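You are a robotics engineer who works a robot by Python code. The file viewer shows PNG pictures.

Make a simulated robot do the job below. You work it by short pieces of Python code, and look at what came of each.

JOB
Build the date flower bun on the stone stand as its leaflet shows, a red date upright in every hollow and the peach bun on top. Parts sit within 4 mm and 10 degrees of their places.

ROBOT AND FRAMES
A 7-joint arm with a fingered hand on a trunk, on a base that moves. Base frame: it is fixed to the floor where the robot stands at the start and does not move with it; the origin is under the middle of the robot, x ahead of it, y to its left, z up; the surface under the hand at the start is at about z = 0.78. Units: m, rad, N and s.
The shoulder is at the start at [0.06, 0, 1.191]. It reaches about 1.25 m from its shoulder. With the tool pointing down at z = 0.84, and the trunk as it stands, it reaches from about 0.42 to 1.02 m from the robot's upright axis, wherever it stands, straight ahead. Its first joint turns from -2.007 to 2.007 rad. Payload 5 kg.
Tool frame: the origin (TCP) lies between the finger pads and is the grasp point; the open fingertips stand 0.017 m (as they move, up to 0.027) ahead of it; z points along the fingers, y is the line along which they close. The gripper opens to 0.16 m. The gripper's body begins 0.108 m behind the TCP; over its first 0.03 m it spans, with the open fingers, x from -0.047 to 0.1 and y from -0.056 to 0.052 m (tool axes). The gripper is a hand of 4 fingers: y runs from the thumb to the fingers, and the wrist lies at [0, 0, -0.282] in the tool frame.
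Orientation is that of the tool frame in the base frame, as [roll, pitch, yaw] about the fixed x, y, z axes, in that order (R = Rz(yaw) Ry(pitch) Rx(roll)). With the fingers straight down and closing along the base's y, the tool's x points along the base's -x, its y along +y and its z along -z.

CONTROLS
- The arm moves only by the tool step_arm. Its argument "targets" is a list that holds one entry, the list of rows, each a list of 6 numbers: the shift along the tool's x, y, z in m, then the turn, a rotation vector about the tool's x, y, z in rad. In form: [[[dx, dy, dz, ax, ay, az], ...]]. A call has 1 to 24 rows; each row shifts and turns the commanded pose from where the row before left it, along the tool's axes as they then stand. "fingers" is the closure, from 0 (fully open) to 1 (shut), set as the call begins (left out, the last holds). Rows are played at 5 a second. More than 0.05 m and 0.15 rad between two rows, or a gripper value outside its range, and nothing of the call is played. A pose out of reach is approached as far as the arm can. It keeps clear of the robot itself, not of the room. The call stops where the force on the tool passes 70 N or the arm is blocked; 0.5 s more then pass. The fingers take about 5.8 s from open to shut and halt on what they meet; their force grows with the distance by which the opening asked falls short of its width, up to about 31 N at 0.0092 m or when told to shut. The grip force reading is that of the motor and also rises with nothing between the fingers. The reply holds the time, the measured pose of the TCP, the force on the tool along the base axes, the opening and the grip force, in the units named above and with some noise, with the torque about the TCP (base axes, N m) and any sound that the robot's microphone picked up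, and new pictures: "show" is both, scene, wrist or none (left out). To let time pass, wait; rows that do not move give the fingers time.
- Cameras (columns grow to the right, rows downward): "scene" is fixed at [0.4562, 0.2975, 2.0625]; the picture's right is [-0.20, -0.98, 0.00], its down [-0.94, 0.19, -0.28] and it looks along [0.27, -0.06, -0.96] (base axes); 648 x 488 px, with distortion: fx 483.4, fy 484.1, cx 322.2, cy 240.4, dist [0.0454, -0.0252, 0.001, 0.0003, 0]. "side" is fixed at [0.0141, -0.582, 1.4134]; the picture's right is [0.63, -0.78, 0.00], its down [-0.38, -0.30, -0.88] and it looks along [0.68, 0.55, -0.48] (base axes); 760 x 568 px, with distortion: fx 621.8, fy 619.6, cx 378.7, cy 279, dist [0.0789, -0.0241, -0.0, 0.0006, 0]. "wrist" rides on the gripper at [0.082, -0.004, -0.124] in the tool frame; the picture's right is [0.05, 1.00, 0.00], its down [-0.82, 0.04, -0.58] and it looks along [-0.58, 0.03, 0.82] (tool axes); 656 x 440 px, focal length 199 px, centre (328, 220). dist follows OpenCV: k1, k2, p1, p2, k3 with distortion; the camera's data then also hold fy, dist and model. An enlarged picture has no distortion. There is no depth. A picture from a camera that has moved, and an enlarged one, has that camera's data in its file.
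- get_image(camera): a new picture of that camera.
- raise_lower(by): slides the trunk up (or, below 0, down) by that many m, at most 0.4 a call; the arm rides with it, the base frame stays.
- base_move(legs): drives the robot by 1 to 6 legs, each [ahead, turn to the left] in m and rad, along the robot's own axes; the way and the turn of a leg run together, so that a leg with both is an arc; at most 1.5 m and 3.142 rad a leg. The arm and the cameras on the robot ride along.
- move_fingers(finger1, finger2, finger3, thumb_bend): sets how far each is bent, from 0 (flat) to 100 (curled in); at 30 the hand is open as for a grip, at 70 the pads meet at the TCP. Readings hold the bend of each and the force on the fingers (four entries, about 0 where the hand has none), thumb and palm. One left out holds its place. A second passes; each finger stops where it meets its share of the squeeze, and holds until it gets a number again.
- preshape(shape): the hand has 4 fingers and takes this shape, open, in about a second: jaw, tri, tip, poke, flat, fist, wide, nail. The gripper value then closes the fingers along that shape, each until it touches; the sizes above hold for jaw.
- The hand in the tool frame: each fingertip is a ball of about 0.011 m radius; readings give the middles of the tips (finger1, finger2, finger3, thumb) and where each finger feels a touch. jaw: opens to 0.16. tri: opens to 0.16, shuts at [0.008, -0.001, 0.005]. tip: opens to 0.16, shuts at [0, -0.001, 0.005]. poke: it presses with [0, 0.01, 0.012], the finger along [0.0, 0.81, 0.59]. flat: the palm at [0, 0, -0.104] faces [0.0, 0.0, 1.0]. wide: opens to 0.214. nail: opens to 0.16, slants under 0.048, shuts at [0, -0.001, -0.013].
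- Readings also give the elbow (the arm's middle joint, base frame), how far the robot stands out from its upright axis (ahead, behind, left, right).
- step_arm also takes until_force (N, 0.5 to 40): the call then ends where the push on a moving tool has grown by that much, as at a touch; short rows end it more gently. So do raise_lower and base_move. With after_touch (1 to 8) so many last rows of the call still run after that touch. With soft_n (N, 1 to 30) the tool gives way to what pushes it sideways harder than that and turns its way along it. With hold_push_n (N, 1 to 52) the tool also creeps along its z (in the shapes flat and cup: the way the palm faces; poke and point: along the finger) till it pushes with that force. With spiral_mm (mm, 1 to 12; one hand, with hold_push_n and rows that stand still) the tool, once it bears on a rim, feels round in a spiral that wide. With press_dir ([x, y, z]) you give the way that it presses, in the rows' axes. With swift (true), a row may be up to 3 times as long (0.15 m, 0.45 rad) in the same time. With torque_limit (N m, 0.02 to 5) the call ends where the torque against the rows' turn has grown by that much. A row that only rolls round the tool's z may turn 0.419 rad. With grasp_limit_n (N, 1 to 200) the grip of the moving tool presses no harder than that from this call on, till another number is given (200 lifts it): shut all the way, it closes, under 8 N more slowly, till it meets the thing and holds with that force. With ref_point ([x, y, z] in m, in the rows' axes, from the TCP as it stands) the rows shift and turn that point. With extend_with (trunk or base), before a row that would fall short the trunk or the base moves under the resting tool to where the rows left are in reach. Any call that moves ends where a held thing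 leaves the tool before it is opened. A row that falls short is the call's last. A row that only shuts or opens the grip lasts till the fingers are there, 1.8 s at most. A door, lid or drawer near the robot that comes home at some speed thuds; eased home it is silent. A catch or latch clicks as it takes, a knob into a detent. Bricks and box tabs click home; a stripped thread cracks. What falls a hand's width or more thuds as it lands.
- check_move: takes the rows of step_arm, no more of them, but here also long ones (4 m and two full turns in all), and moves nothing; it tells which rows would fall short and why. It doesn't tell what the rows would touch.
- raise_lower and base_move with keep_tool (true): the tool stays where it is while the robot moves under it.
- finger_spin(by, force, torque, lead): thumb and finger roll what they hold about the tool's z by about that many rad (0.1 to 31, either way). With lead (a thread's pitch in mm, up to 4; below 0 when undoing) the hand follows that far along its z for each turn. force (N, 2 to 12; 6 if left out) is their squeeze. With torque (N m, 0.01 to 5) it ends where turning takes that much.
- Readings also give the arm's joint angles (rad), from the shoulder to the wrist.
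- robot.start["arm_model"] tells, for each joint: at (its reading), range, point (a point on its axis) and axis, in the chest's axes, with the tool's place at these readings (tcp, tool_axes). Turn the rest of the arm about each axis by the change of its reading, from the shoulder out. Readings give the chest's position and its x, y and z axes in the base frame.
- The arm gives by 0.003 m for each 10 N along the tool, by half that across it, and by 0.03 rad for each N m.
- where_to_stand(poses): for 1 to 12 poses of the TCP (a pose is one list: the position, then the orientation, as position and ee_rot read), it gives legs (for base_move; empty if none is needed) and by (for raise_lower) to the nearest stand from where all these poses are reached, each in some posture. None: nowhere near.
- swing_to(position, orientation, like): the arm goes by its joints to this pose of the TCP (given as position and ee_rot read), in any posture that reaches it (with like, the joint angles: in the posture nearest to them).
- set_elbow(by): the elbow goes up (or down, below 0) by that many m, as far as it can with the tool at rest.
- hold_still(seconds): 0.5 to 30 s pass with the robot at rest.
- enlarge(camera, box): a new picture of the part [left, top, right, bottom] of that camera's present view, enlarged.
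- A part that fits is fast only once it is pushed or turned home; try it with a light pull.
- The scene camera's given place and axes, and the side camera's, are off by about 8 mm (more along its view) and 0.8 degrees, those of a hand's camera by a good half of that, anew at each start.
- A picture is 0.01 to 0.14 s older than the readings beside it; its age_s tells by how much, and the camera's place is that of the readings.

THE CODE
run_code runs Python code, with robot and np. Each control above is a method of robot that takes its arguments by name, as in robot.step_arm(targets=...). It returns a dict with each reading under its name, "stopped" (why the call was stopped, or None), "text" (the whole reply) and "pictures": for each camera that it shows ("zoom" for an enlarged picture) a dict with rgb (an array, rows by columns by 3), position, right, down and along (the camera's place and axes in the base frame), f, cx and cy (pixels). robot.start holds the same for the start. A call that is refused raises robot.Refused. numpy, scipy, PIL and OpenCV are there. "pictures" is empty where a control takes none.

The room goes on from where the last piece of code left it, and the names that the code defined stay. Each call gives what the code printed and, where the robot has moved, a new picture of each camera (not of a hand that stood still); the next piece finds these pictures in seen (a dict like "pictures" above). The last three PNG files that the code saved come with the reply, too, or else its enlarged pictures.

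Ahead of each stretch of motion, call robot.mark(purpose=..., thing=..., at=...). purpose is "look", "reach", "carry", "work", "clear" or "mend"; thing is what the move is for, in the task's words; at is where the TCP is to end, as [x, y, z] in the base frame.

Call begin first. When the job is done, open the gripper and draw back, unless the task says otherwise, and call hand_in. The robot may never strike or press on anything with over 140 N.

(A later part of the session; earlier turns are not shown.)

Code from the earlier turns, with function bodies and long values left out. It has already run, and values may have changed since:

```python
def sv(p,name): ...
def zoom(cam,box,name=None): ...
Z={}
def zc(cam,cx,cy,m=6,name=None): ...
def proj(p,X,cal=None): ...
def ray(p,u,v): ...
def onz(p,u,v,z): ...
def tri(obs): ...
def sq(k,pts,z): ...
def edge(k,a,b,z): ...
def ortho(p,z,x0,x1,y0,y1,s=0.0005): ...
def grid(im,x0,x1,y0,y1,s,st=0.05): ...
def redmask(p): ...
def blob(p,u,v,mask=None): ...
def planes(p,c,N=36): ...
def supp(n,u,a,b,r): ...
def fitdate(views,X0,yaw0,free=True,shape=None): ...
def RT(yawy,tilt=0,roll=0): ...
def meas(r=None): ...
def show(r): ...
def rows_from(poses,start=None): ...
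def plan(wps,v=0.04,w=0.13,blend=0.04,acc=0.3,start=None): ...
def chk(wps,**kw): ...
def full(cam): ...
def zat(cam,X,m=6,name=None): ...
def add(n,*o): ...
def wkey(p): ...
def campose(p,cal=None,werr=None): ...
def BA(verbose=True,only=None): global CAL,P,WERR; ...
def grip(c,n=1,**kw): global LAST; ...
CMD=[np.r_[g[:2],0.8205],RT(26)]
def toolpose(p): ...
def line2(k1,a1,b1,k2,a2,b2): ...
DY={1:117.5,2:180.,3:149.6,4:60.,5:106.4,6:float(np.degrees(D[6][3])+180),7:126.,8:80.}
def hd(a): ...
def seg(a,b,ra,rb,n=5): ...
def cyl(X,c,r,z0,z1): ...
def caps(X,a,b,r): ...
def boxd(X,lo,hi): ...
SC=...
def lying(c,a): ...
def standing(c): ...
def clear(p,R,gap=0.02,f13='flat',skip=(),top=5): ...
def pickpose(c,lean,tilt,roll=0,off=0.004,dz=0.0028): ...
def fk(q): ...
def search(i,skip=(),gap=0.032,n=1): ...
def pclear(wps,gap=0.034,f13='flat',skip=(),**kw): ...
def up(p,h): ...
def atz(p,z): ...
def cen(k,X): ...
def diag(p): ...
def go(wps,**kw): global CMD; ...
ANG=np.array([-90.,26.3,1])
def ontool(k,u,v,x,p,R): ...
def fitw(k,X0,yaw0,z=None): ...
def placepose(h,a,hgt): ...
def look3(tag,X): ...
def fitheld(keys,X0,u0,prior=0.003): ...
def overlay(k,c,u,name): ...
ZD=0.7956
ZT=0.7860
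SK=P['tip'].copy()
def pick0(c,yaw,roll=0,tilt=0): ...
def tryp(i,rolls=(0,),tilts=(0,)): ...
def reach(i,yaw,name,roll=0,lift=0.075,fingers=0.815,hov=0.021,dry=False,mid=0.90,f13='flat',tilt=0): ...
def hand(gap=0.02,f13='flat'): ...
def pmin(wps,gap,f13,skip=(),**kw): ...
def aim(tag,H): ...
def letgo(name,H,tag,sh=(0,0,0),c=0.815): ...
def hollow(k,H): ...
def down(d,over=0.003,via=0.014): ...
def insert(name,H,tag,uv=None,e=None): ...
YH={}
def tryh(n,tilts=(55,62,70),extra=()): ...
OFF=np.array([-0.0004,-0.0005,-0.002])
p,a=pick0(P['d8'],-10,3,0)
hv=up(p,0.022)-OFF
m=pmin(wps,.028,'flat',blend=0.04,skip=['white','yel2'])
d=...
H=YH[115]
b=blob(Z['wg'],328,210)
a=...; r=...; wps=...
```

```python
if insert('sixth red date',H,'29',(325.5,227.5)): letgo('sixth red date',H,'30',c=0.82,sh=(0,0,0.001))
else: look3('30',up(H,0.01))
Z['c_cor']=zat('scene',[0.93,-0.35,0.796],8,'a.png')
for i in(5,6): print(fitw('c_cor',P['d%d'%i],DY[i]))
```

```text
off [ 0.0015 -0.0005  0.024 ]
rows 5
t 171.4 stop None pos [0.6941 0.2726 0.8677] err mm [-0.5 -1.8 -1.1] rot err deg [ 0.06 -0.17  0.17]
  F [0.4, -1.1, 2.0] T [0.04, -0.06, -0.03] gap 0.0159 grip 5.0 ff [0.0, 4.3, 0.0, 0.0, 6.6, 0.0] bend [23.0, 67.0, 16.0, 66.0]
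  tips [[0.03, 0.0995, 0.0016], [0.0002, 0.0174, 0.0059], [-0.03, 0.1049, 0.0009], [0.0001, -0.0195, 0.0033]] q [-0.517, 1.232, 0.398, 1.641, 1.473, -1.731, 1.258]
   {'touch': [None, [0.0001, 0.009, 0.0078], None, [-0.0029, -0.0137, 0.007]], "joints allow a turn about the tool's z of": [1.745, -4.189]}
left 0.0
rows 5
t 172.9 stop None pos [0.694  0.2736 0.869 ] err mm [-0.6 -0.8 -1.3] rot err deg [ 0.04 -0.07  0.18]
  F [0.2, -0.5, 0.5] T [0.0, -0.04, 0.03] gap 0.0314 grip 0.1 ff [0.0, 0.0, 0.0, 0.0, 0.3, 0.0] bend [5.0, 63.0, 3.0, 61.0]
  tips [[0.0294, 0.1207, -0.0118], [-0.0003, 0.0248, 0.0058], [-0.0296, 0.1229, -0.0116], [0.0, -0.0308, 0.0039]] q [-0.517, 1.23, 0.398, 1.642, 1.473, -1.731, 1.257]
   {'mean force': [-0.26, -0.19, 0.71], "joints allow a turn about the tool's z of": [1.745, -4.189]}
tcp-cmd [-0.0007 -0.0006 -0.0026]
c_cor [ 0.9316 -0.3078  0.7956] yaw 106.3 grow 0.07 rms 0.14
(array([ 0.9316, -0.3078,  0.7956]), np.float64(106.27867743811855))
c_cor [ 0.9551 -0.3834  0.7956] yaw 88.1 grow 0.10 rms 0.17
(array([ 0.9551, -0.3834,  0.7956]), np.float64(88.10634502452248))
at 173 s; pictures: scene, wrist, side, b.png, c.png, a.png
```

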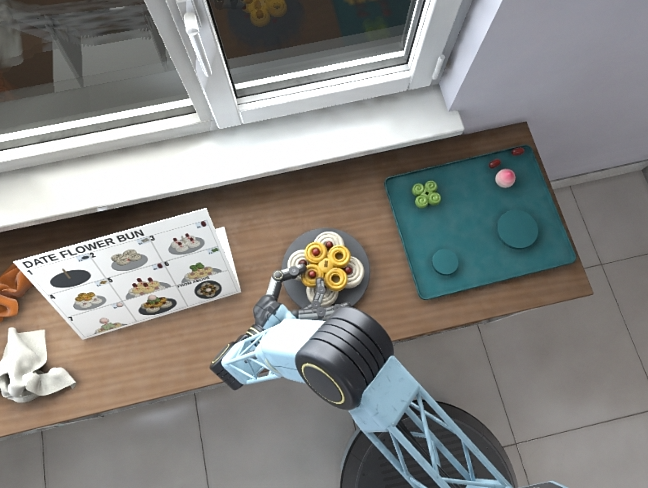

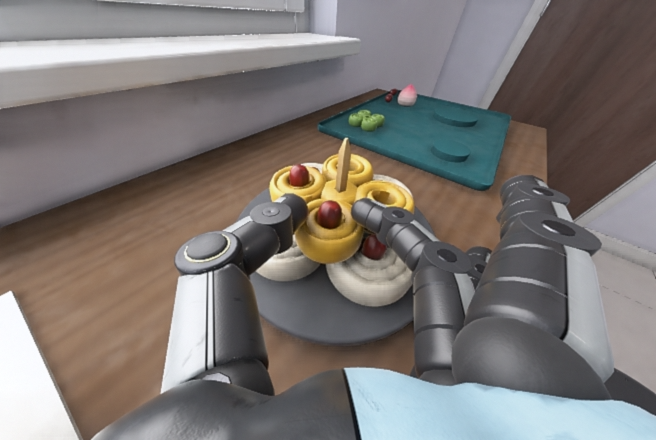

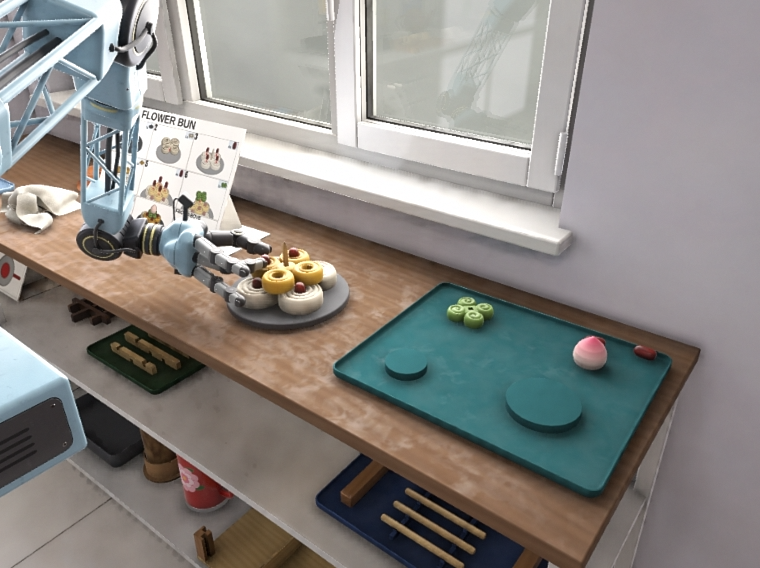

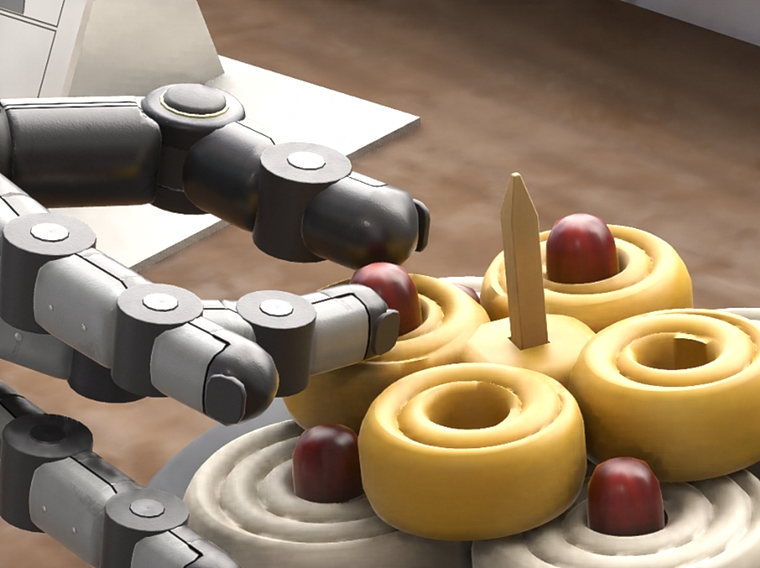

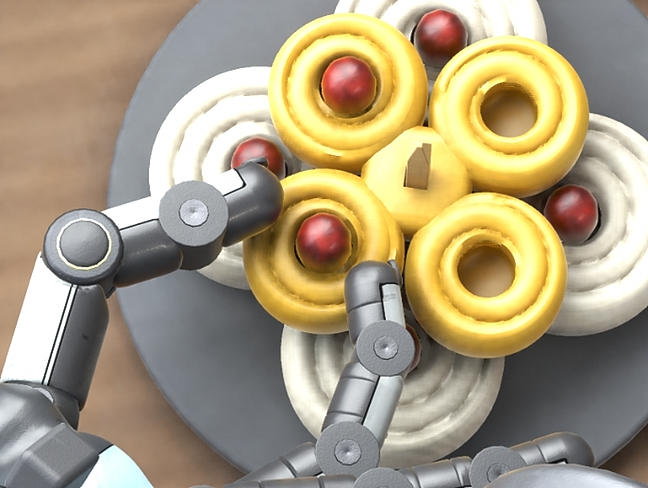

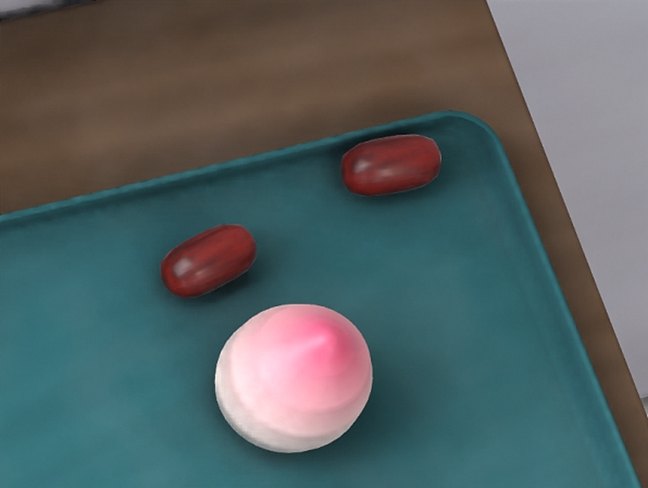

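```python
SC['t115']=standing(up(YH[115],-0.003))
SC['peach']=lambda X:np.minimum(caps(X,[.8797,-.3195,ZT+.019],[.8797,-.3195,ZT+.022],.0265),caps(X,[.8797,-.3195,ZT+.03],[.8797,-.3195,ZT+.046],.008))
TB=np.array([0,-0.0273,0.004])
def thumbat(x,z,roll,y=-0.3834):
    a=(-182,0,roll);return np.array([x,y-(x-.955)*0.035,z])-RT(*a)@TB,a
for x,z,roll in[(.978,.83,-8),(.978,.8105,-8),(.962,.8105,-7),(.954,.803,-3),(.945,.802,0)]:
    p,a=thumbat(x,z,roll);print(x,z,clear(p,RT(*a),.0285,'flat',skip=['d6'],top=5))
print(clear(p,RT(*a),.017,'27',skip=['d6'],top=6))
p,a=thumbat(.978,.828,-8);hv=p-OFF
wps=[(atz(CMD[0],0.97),tuple(ANG)),(np.array([0.72,0.02,0.98]),(-155,-45,0)),(np.array([0.88,-0.36,0.93]),(-178,-5,-6)),(atz(hv,0.90),a),(hv,a)]
m=pmin(wps,.0285,'flat',blend=0.04,skip=['white','yel2']);chk(wps+[thumbat(.978,.8105,-8),thumbat(.962,.8105,-7),thumbat(.954,.803,-3),thumbat(.945,.80,0)])
```

```text
0.978 0.83 [(21.7, 'f2tip', 'tray'), (22.6, 'thtip', 'rimB'), (23.9, 'f3', 'peach'), (25.6, 'f1', 'rimR'), (27.8, 'f1', 'tray')]
0.978 0.8105 [(2.2, 'f2tip', 'tray'), (4.2, 'thtip', 'rimB'), (8.3, 'f1', 'tray'), (8.3, 'f3', 'tray'), (9.2, 'f2tip', 'table')]
0.962 0.8105 [(2.9, 'f2tip', 'tray'), (3.0, 'thtip', 'rimB'), (9.9, 'f2tip', 'table'), (10.1, 'thtip', 'tray'), (10.9, 'f1', 'tray')]
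0.954 0.803 [(-1.4, 'f2tip', 'tray'), (2.2, 'thtip', 'tray'), (5.6, 'f2tip', 'table'), (6.1, 'thtip', 'rimB'), (7.6, 'f2', 'tray')]
0.945 0.802 [(0.0, 'f2tip', 'tray'), (1.0, 'thtip', 'tray'), (7.0, 'f2tip', 'table'), (8.0, 'thtip', 'table'), (9.8, 'f2', 'tray')]
[(0.0, 'f2tip', 'tray'), (1.0, 'thtip', 'tray'), (5.0, 'f1', 'tray'), (5.0, 'f3', 'tray'), (7.0, 'f2tip', 'table'), (8.0, 'thtip', 'table')]
[(14.0, 'f2tip', 'd6'), (19.7, 'thtip', 'd6'), (21.7, 'f2tip', 'tray'), (22.8, 'thtip', 'rimB'), (23.3, 'f3', 'peach'), (25.9, 'f1', 'rimR')]
27 every row is in reach
fingertips at the last pose, as now bent (base frame): [[0.797, -0.409, 0.814], [0.894, -0.382, 0.796], [0.798, -0.349, 0.815], [0.95, -0.384, 0.798]]
at 173 s; pictures: scene, wrist, side
```

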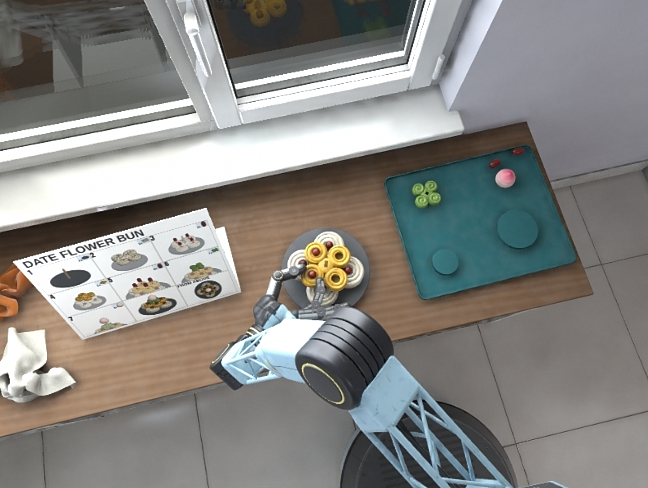

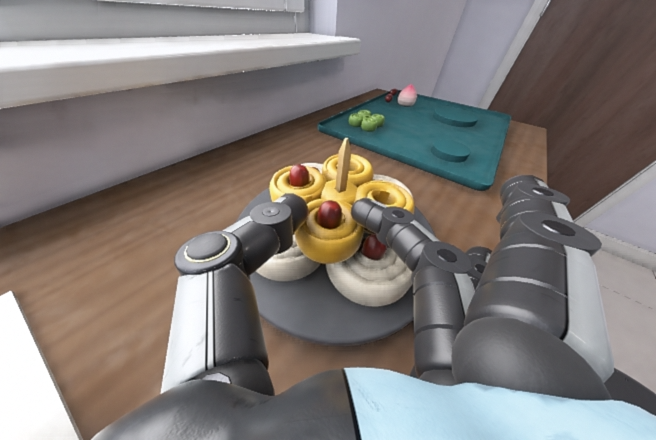

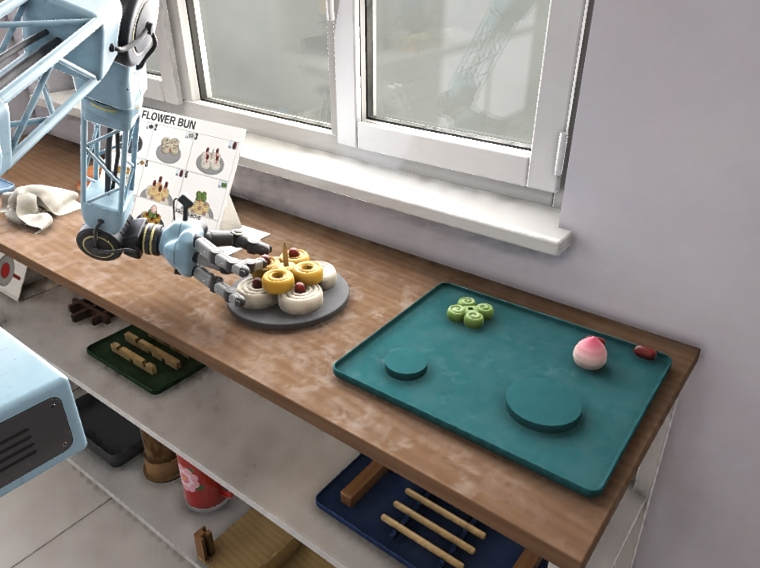

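```python
p,a=thumbat(.978,.828,-9);hv=p-[0.001,-0.001,-0.001]
wps=[(atz(CMD[0],0.97),tuple(ANG)),(np.array([0.72,0.02,0.98]),(-155,-45,0)),(np.array([0.88,-0.36,0.93]),(-178,-5,-6)),(atz(hv,0.90),a),(hv,a)]
robot.mark(purpose='reach',thing='seventh red date',at=thumbat(.978,.8095,-9)[0].tolist())
go(wps,blend=0.04,fingers=0.81,acc=0.25,v=0.048,w=0.14)
Z['wp']=zc('wrist',332,205,3.2,'a.png');Z['sp']=zat('side',up(CMD[0],-0.01),6,'b.png')
d,yw=fitw('wp',P['d6'],88)
Z['cY2']=zat('scene',atz(SK,.85),7,'c.png')
for k in(-155,-65): print(k,hollow('cY2',YH[k])-hollow('cY',YH[k]))
```

```text
rows 22
t 177.9 stop None pos [ 0.9473 -0.3857  0.8272] err mm [-2.1 -3.5 -1.5] rot err deg [-0.05  0.09 -0.19]
  F [0.4, -0.9, -0.3] T [0.0, -0.04, -0.01] gap 0.0298 grip 0.0 ff [0.0, 0.1, 0.0, 0.0, 0.0, 0.0] bend [1.0, 62.0, 1.0, 63.0]
  tips [[0.0299, 0.1255, -0.0146], [0.0002, 0.0259, 0.0063], [-0.0304, 0.1241, -0.0142], [-0.0003, -0.0274, 0.004]] q [0.668, 1.435, 0.822, 0.693, 2.286, -1.084, -0.122]
   {"joints allow a turn about the tool's z of": [3.316, -2.967]}
wp [ 0.9537 -0.383   0.7956] yaw 89.4 grow -0.12 rms 0.20
  from tcp [ 0.0053  0.0025 -0.0316] tool [-0.0028 -0.0002  0.032 ] tcp-cmd [-0.001  -0.0033 -0.0015]
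-155 [0. 0. 0.]
-65 [-0.0002  0.      0.    ]
at 178 s; pictures: scene, wrist, side, a.png, b.png, c.png
```

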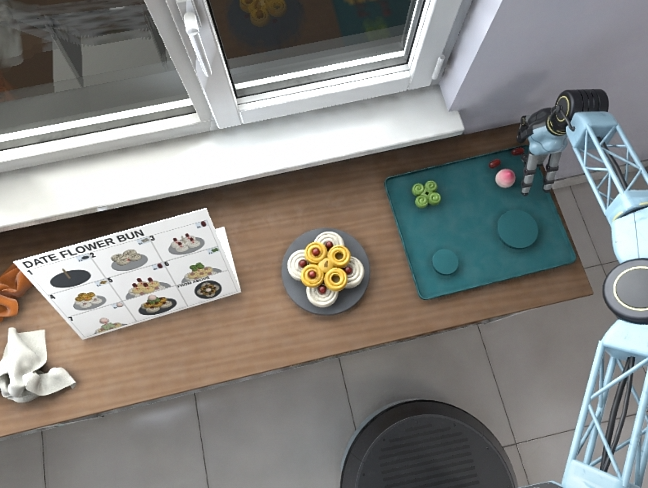

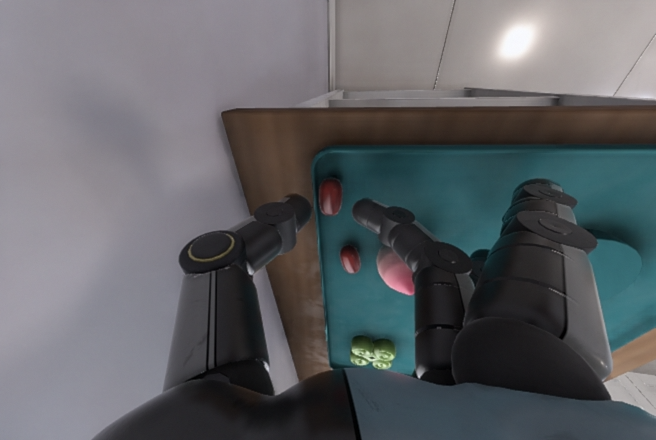

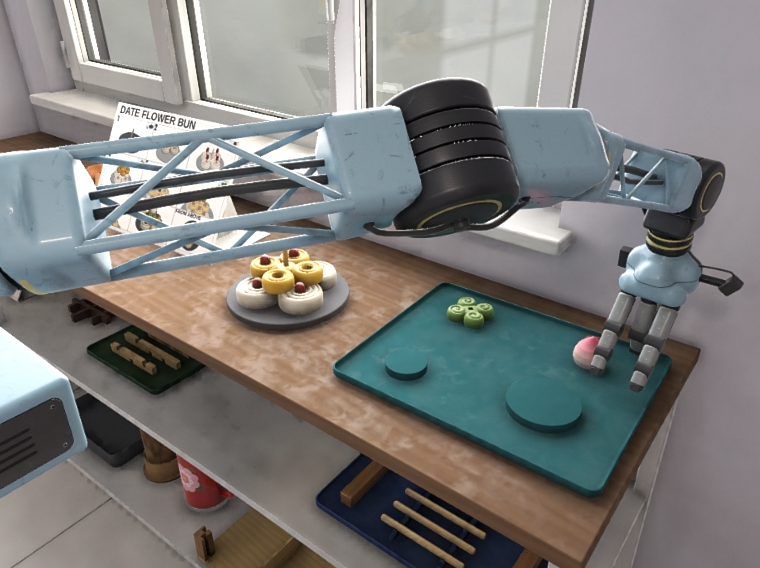

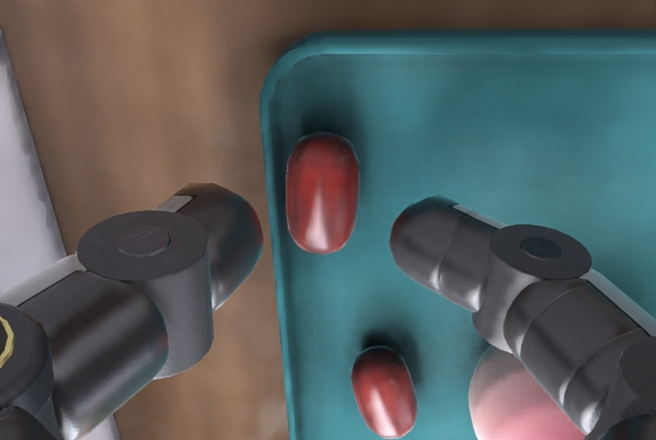

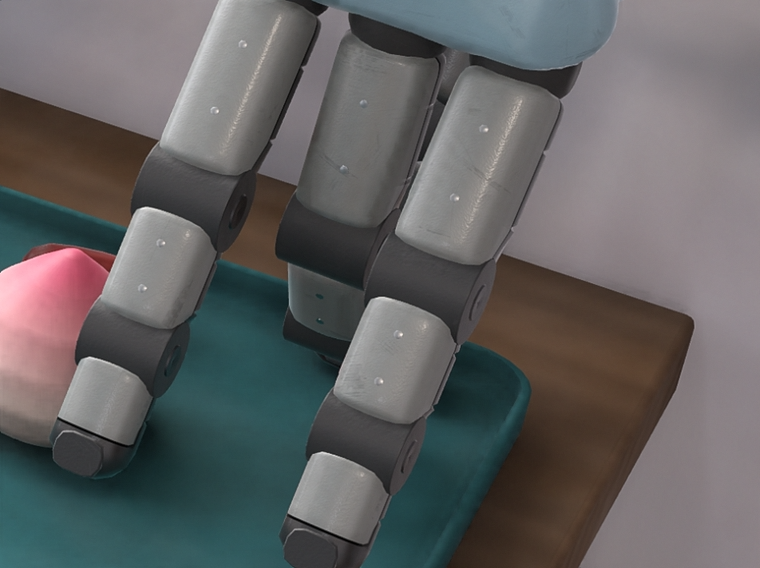

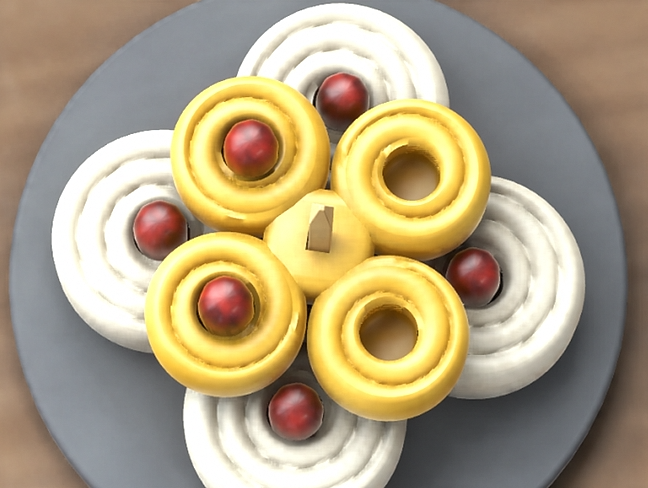

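```python
LO=np.array([0.9551,-0.3834,ZD])-d-CMD[0];print(LO)
def T_(x,z,roll):
    p,a=thumbat(x,z,roll);return p-LO,a
OFF=np.array([-0.0004,-0.0015,-0.0015])
r=go([T_(.977,.819,-9),T_(.977,.8085,-9)],v=0.005,blend=0.004,acc=0.7,until_force=2.5)
dz=CMD[0][2]-T_(.977,.8093,-9)[0][2] if r['stopped'] else 0.;print('dz',dz)
if abs(dz)<0.003:
    LO[2]-=max(dz,0)
    robot.mark(purpose='work',thing='seventh red date, rolled clear of the tray rim',at=T_(.946,.8045,-1)[0].tolist())
    r=go([T_(.974,.810,-9),T_(.962,.810,-7),T_(.954,.806,-4),T_(.946,.8045,-1)],v=0.004,w=0.03,blend=0.003,acc=0.7,until_force=4)
Z['wp']=zc('wrist',332,205,3.2,'a.png');Z['cp']=zat('scene',CMD[0],7,'b.png')
d,yw=fitw('wp',atz(toolpose(Z['wp'])[0],ZD),88)
```

```text
[ 0.0004 -0.0037 -0.0015]
rows 5
t 179.4 stop None pos [ 0.9483 -0.3811  0.8069] err mm [-0.8 -1.6 -2.8] rot err deg [-0.05  0.09 -0.19]
  F [-0.6, -0.6, 0.2] T [0.0, 0.01, -0.01] gap 0.0299 grip 0.1 ff [0.0, 0.2, 0.0, 0.0, 0.1, 0.0] bend [1.0, 62.0, 1.0, 63.0]
  tips [[0.0299, 0.1255, -0.0146], [0.0002, 0.0259, 0.0063], [-0.0304, 0.1241, -0.0142], [-0.0003, -0.0274, 0.004]] q [0.665, 1.456, 0.817, 0.696, 2.278, -1.061, -0.113]
   {"joints allow a turn about the tool's z of": [3.316, -2.967]}
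dz 0.0
rows 9
t 181.9 stop None pos [ 0.9183 -0.3796  0.8063] err mm [ 0.  -1.1 -3.2] rot err deg [-0.01 -0.24 -0.07]
  F [-0.7, 0.1, 0.0] T [-0.01, -0.01, -0.01] gap 0.0299 grip 0.0 ff [0.0, 0.0, 0.0, 0.0, 0.1, 0.1] bend [1.0, 62.0, 1.0, 63.0]
  tips [[0.0299, 0.1255, -0.0146], [0.0002, 0.0259, 0.0063], [-0.0304, 0.1241, -0.0142], [-0.0003, -0.0274, 0.004]] q [0.639, 1.468, 0.805, 0.634, 2.286, -1.216, -0.136]
   {"joints allow a turn about the tool's z of": [3.316, -2.793]}
wp [ 0.9216 -0.3797  0.7956] yaw 89.4 grow 0.19 rms 0.16
  from tcp [ 0.0032 -0.0003 -0.0122] tool [ 0.0002 -0.0029  0.0123] tcp-cmd [ 0.0001 -0.001  -0.0017]
at 182 s; pictures: scene, wrist, side, a.png, b.png
```

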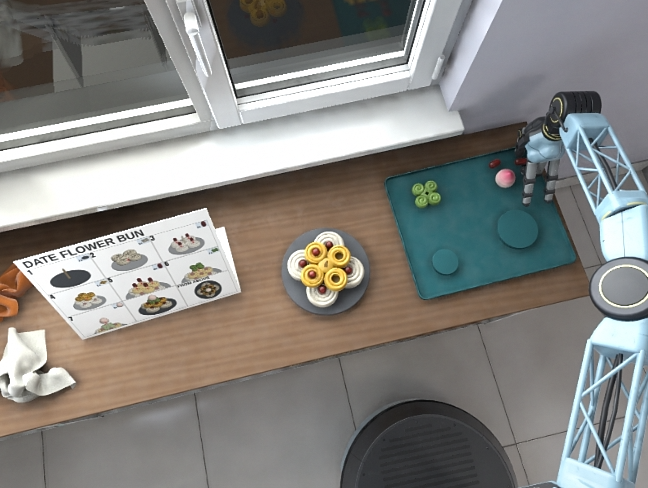

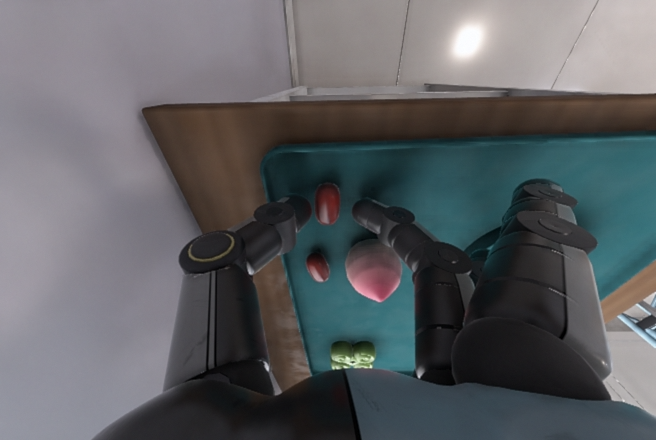

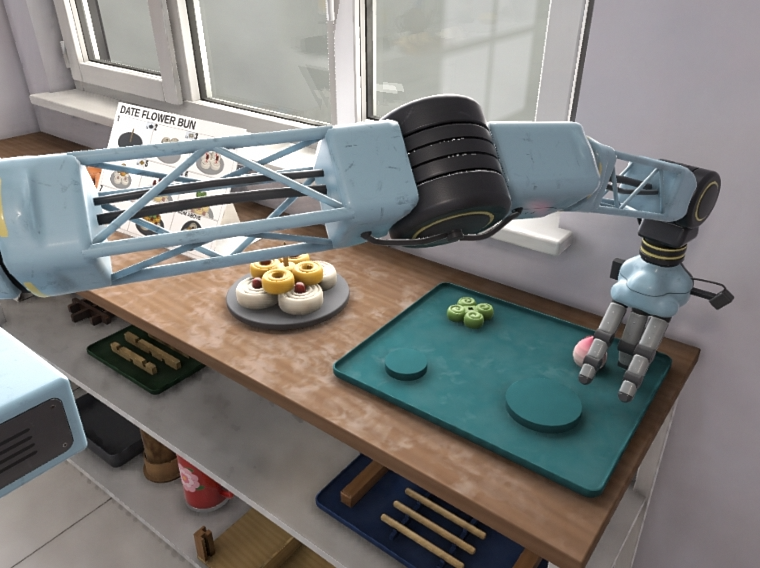

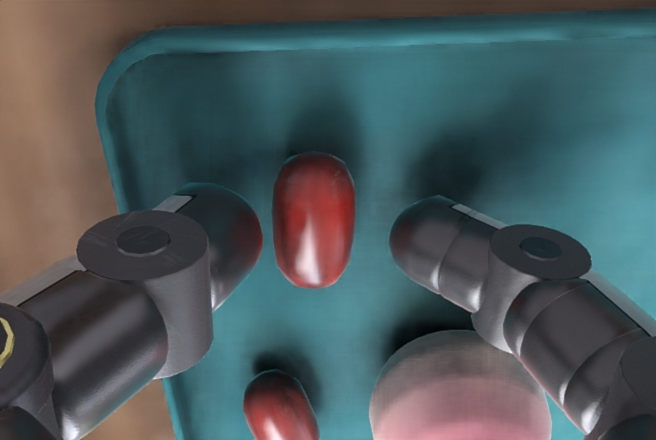

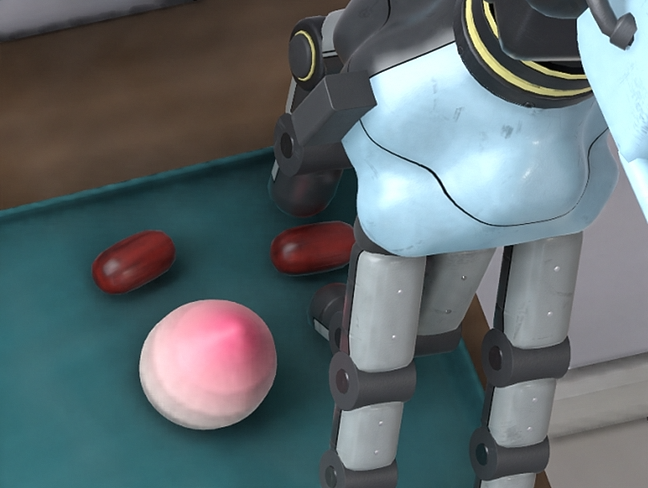

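```python
a=(-181,0,-0.5);g=CMD[0]+d-RT(*a)@[-0.0005,-0.0008,0.0088]
robot.mark(purpose='reach',thing='seventh red date',at=g.tolist())
r=go([(up(g,0.0015),a),(up(g,-0.003),a)],v=0.003,blend=0.001,acc=1,until_force=3)
r=grip(0.96,grasp_limit_n=5,hold_push_n=3)
Z['wg']=zc('wrist',332,210,6,'a.png')
SC.pop('d6');UT=CMD[1].T@hd(89.4-180);H=YH[-155];CT=np.array([0,0,0.009])
for a in[(-85,-79,0),(-70,-79,0)]:
    q=placepose(H,a,0.015)-OFF;print(a,clear(placepose(H,a,-0.005),RT(*a),0.017,'27',top=8)[2:])
    wps=[(atz(CMD[0],0.905),tuple(ANG)),(np.array([0.76,-0.15,0.95]),(-145,-25,0)),(atz(q,0.955),a),(q,a)]
    pmin(wps,.017,'27',blend=0.04,skip=['tray','table']);chk(wps+[(up(q,-.022),a)])
```

```text
time_s: 183.5
position: [0.9222, -0.3812, 0.805]
ee_rot: [-3.127, 0.005, -1.589]
wrist_force: [0.5, 0.7, 0.4]
wrist_torque: [0.01, -0.02, -0.01]
finger_gap: 0.03
grip_force: 0.1
shape: tip
bend: [1.0, 62.0, 1.0, 63.0]
finger forces: [0.1, 1.0, 0.0, 0.0, 0.1, 0.0]
fingertips: [[0.0299, 0.1255, -0.0146], [0.0002, 0.0259, 0.0063], [-0.0304, 0.1241, -0.0142], [-0.0003, -0.0274, 0.004]]
touch: [-, [0.0026, 0.0237, 0.0188], -, -]
joint angles: [0.618, 1.492, 0.808, 0.572, 2.288, -1.246, -0.176]
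elbow: [0.4887, -0.2625, 1.2011]
joints allow a turn about the tool's z of: [3.316, -2.793]
trunk travel left (down, up): [-0.547, 0.443]
robot x, y, heading: [0.0004, -0.0018, -0.003]
stands out: [1.003, 0.31, 0.35, 0.488]
chest position: [0.0013, 0.0004, 1.1911]
chest axes: [[1.0, 0.0, -0.0001], [0.0, 1.0, 0.0001], [0.0001, -0.0001, 1.0]]
stopped in row 3: the force on the tool changed by as much as was asked; the commanded pose now lies on the row's line, as far along as the tool got
t 185.2 stop None pos [ 0.922  -0.3812  0.8051] err mm [ 1.4 -2.  -1.4] rot err deg [ 0.28 -0.46  0.07]
  F [0.4, 0.6, 1.9] T [-0.04, -0.05, 0.01] gap 0.0134 grip 4.1 ff [0.1, 5.6, 0.0, 0.0, 7.3, 0.1] bend [17.0, 66.0, 19.0, 67.0]
  tips [[0.0296, 0.1058, -0.0008], [0.0001, 0.0189, 0.0058], [-0.0298, 0.1049, 0.0001], [-0.0001, -0.0188, 0.0053]] q [0.62, 1.491, 0.808, 0.579, 2.286, -1.241, -0.175]
   {'touch': [None, [0.0005, 0.0102, 0.0092], None, [0.0011, -0.013, 0.0102]], "joints allow a turn about the tool's z of": [3.316, -2.793]}
(-85, -79, 0) [(2.5, 'f2', 'yel2'), (3.0, 'th', 'yel2'), (15.2, 'f3', 'white'), (17.1, 'th', 'u162'), (19.9, 'thtip', 'u162'), (22.7, 'thtip', 't115')]
[(22.8, 'thtip', 'yel2'), (23.6, 'f2tip', 'yel2'), (23.9, 'f2', 'yel2'), (24.4, 'th', 'yel2'), (24.4, 'thtip', 'skewer'), (27.8, 'thtip', 't115')]
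25 every row is in reach
fingertips at the last pose, as now bent (base frame): [[0.688, 0.104, 0.894], [0.682, 0.191, 0.863], [0.678, 0.104, 0.835], [0.677, 0.228, 0.864]]
(-70, -79, 0) [(2.5, 'f2', 'yel2'), (3.0, 'th', 'yel2'), (10.0, 'f3', 'white'), (19.3, 'th', 'u162'), (19.5, 'thtip', 'u162'), (20.1, 'f2', 'u-108')]
[(22.8, 'thtip', 'yel2'), (23.6, 'f2tip', 'yel2'), (23.9, 'f2', 'yel2'), (24.4, 'th', 'yel2'), (25.4, 'f3', 'white'), (27.1, 'f2tip', 'skewer')]
26 every row is in reach
fingertips at the last pose, as now bent (base frame): [[0.715, 0.109, 0.894], [0.687, 0.191, 0.863], [0.705, 0.107, 0.835], [0.673, 0.227, 0.864]]
at 185 s; pictures: scene, wrist, side, a.png
```

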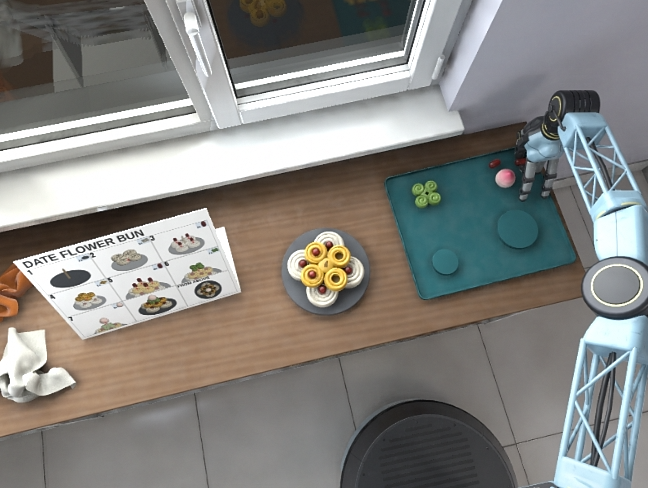

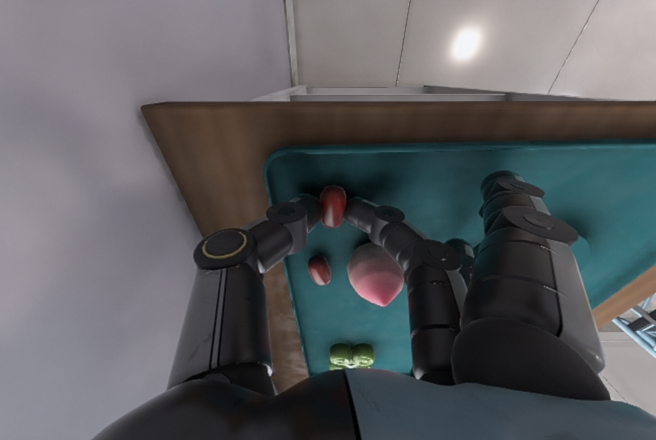

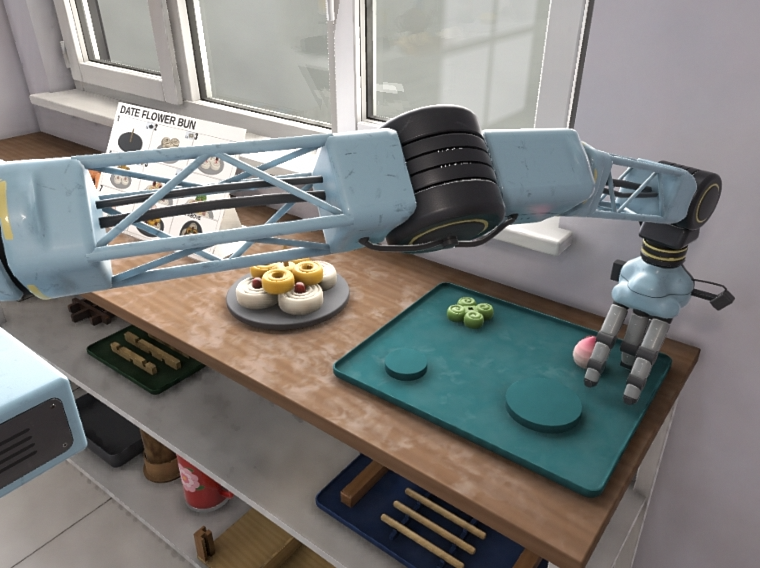

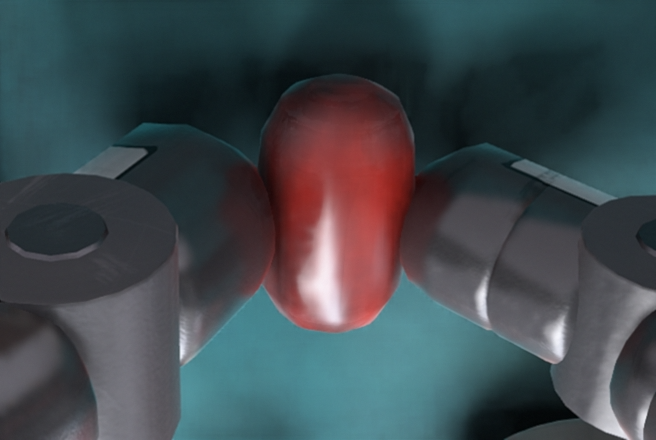

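```python
CT=np.array([0.0012,0.0005,0.009]);a=(-83,-79,0);q=placepose(H,a,0.015)-OFF
wps=[(atz(CMD[0],0.905),tuple(ANG)),(np.array([0.76,-0.15,0.95]),(-145,-25,0)),(atz(q,0.955),a),(q,a)]
robot.mark(purpose='carry',thing='seventh red date',at=placepose(H,a,-0.004).tolist())
r=go(wps,blend=0.04,v=0.042,w=0.14,acc=0.18)
if not r['stopped']: aim('31',H)
```

```text
rows 25
t 191.1 stop None pos [0.6749 0.2107 0.8848] err mm [ 1.6 -0.6 -4.3] rot err deg [ 0.24 -0.16 -0.05]
  F [0.3, 0.4, 0.2] T [-0.01, 0.02, 0.02] gap 0.0134 grip 5.3 ff [0.0, 5.1, 0.0, 0.1, 5.1, 0.1] bend [23.0, 66.0, 22.0, 67.0]
  tips [[0.0302, 0.1004, 0.002], [0.0001, 0.0189, 0.0058], [-0.0304, 0.0999, 0.0012], [-0.0001, -0.0188, 0.0053]] q [0.01, 1.171, 0.456, 2.332, 0.127, -1.738, 1.194]
   {'touch': [None, [0.0, 0.0113, 0.0095], None, [0.0003, -0.0096, 0.0081]], "joints allow a turn about the tool's z of": [2.443, -5.411]}
tcp-cmd [ 0.0015 -0.0006 -0.0047]
date box [258.5  17.5] [409.5 226.5] expected centre [332.7011 146.8158] hollow expected [326.57   281.0572]
low end - hollow (by readings) [0.0019 0.0009 0.0215]
w [332.7011 146.8158]
s [383.7597 248.9101]
c [316.9001 230.3243]
at 191 s; pictures: scene, wrist, side, a.png, b.png, c.png
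```

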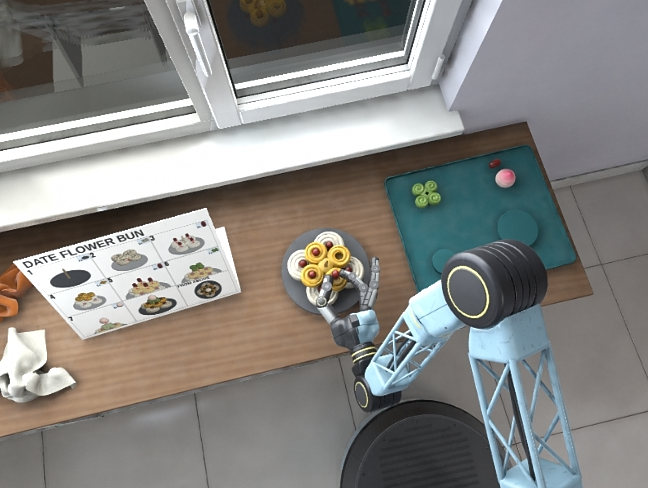

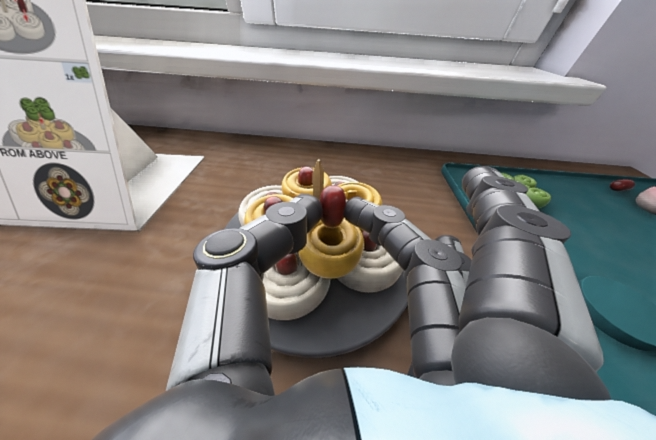

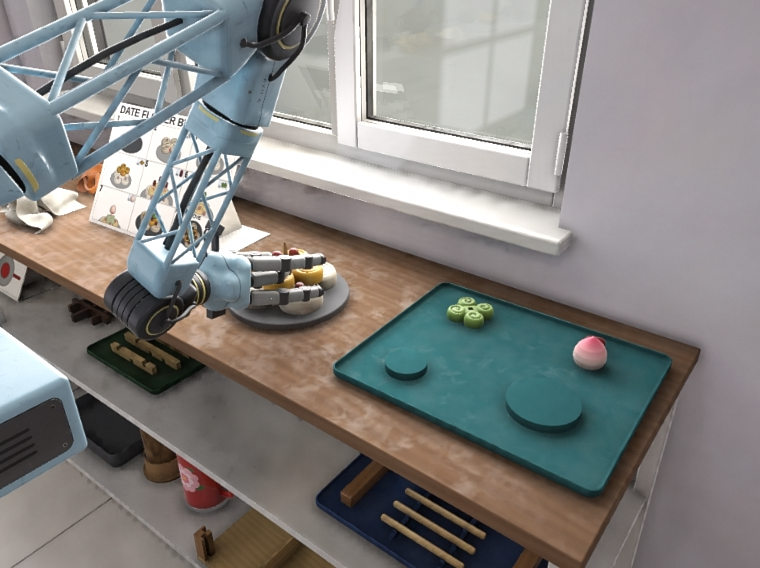

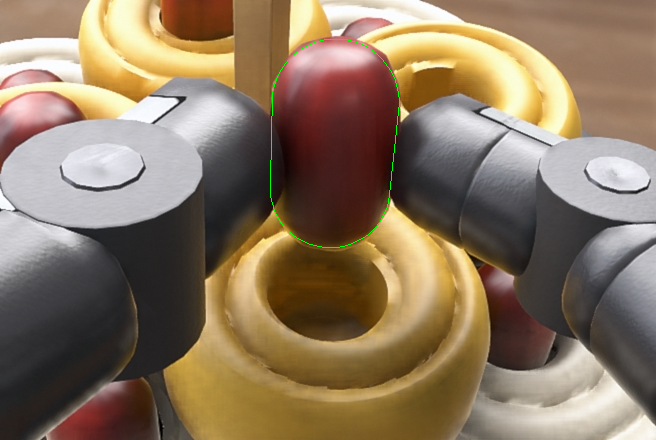

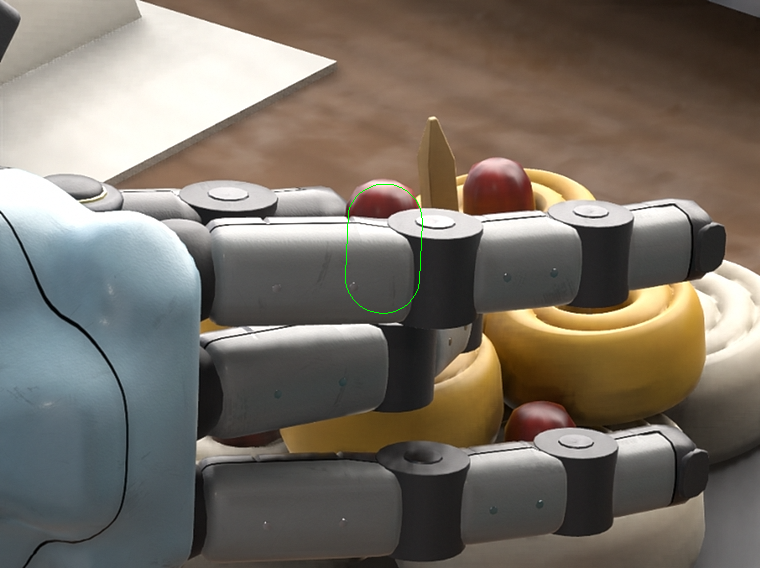

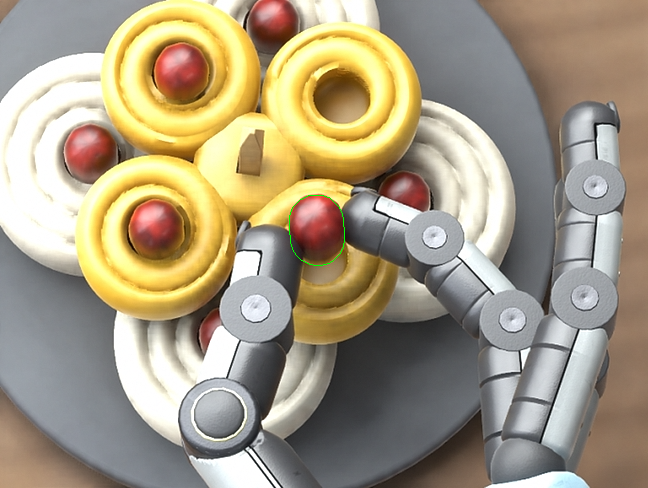

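```python
p,R=toolpose(Z['w31']);c=onz(Z['c31'],317,229.5,(p+R@CT)[2]+0.001);e=c-0.0075*R@UT-H
if insert('seventh red date',H,'31',e=e): letgo('seventh red date',H,'32',c=0.82,sh=(0,0,0.001))
else: look3('32',up(H,0.01))
SC['t-155']=standing(up(YH[-155],-0.003))
for roll,tilt in[(0,0),(2,0),(2,-4),(2.5,-7)]:
    p,a=pick0(P['d5'],-73.7,roll,tilt);print(a,clear(p,RT(*a),.045,'flat',skip=['tray','table','d5'],top=4),clear(p,RT(*a),.033,'27',skip=['tray','table','d5'],top=3))
```

```text
off [0.002  0.0009 0.0225]
time_s: 193.0
position: [0.6715, 0.2087, 0.868]
ee_rot: [-3.116, -1.382, 0.096]
wrist_force: [0.8, 0.1, 1.1]
wrist_torque: [0.0, 0.0, 0.0]
finger_gap: 0.0133
grip_force: 4.8
shape: tip
bend: [23.0, 66.0, 22.0, 67.0]
finger forces: [0.1, 5.0, 0.0, 0.0, 6.9, 0.0]
fingertips: [[0.0302, 0.1004, 0.002], [0.0001, 0.0189, 0.0058], [-0.0304, 0.0999, 0.0012], [-0.0006, -0.0197, 0.0053]]
touch: [-, [-0.0004, 0.0107, 0.0089], -, [-0.0037, -0.012, 0.0087]]
joint angles: [0.005, 1.21, 0.442, 2.316, 0.113, -1.759, 1.197]
elbow: [0.5388, 0.0171, 1.3327]
joints allow a turn about the tool's z of: [2.443, -5.411]
trunk travel left (down, up): [-0.546, 0.444]
robot x, y, heading: [0.0004, -0.0018, -0.003]
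stands out: [0.705, 0.31, 0.35, 0.35]
chest position: [0.0006, -0.0, 1.1911]
chest axes: [[1.0, 0.0, 0.0], [0.0, 1.0, -0.0001], [0.0, 0.0001, 1.0]]
stopped in row 5: the force on the tool changed by as much as was asked; the commanded pose now lies on the row's line, as far along as the tool got
left -8.308977629156722e-05
rows 5
t 194.5 stop None pos [0.671 0.209 0.87 ] err mm [ 0.  -1.4 -1. ] rot err deg [ 0.21 -0.04 -0.05]
  F [0.9, 0.2, 0.1] T [-0.03, 0.02, -0.02] gap 0.032 grip 0.1 ff [0.0, 0.1, 0.1, 0.0, 0.1, 0.1] bend [4.0, 63.0, 3.0, 62.0]
  tips [[0.0299, 0.1219, -0.0136], [-0.0002, 0.0251, 0.007], [-0.0297, 0.1232, -0.0137], [-0.0003, -0.0287, 0.0044]] q [0.005, 1.206, 0.443, 2.318, 0.115, -1.758, 1.197]
   {'mean force': [0.14, -0.11, 0.39], "joints allow a turn about the tool's z of": [2.443, -5.411]}
tcp-cmd [ 0.0002 -0.0015 -0.0028]
(-73.7, 0, 0) [(13.5, 'f3', 'rimR'), (15.1, 'cam', 'wall'), (15.6, 'f2', 'rimB'), (15.6, 'f2tip', 'rimB')] [(2.7, 'f3', 'rimR'), (4.7, 'f1', 'rimB'), (15.1, 'cam', 'wall')]
(-73.7, 0, 2) [(15.9, 'f2tip', 'rimB'), (16.4, 'f2', 'rimB'), (16.5, 'cam', 'wall'), (17.5, 'f3', 'rimR')] [(5.3, 'f3', 'rimR'), (6.9, 'f1', 'rimB'), (16.5, 'cam', 'wall')]
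(-73.7, -4, 2) [(16.0, 'f3', 'rimR'), (16.2, 'f2tip', 'rimB'), (17.3, 'f2', 'rimB'), (23.2, 'thtip', 'peach')] [(4.1, 'f3', 'rimR'), (8.3, 'f1', 'rimB'), (17.5, 'f2tip', 'rimB')]
(-73.7, -7, 2.5) [(16.0, 'f3', 'rimR'), (16.7, 'f2tip', 'rimB'), (18.3, 'f2', 'rimB'), (23.0, 'thtip', 'peach')] [(3.9, 'f3', 'rimR'), (10.2, 'f1', 'rimB'), (17.9, 'f2tip', 'rimB')]
at 194 s; pictures: scene, wrist, side, a.png, b.png, c.png
```

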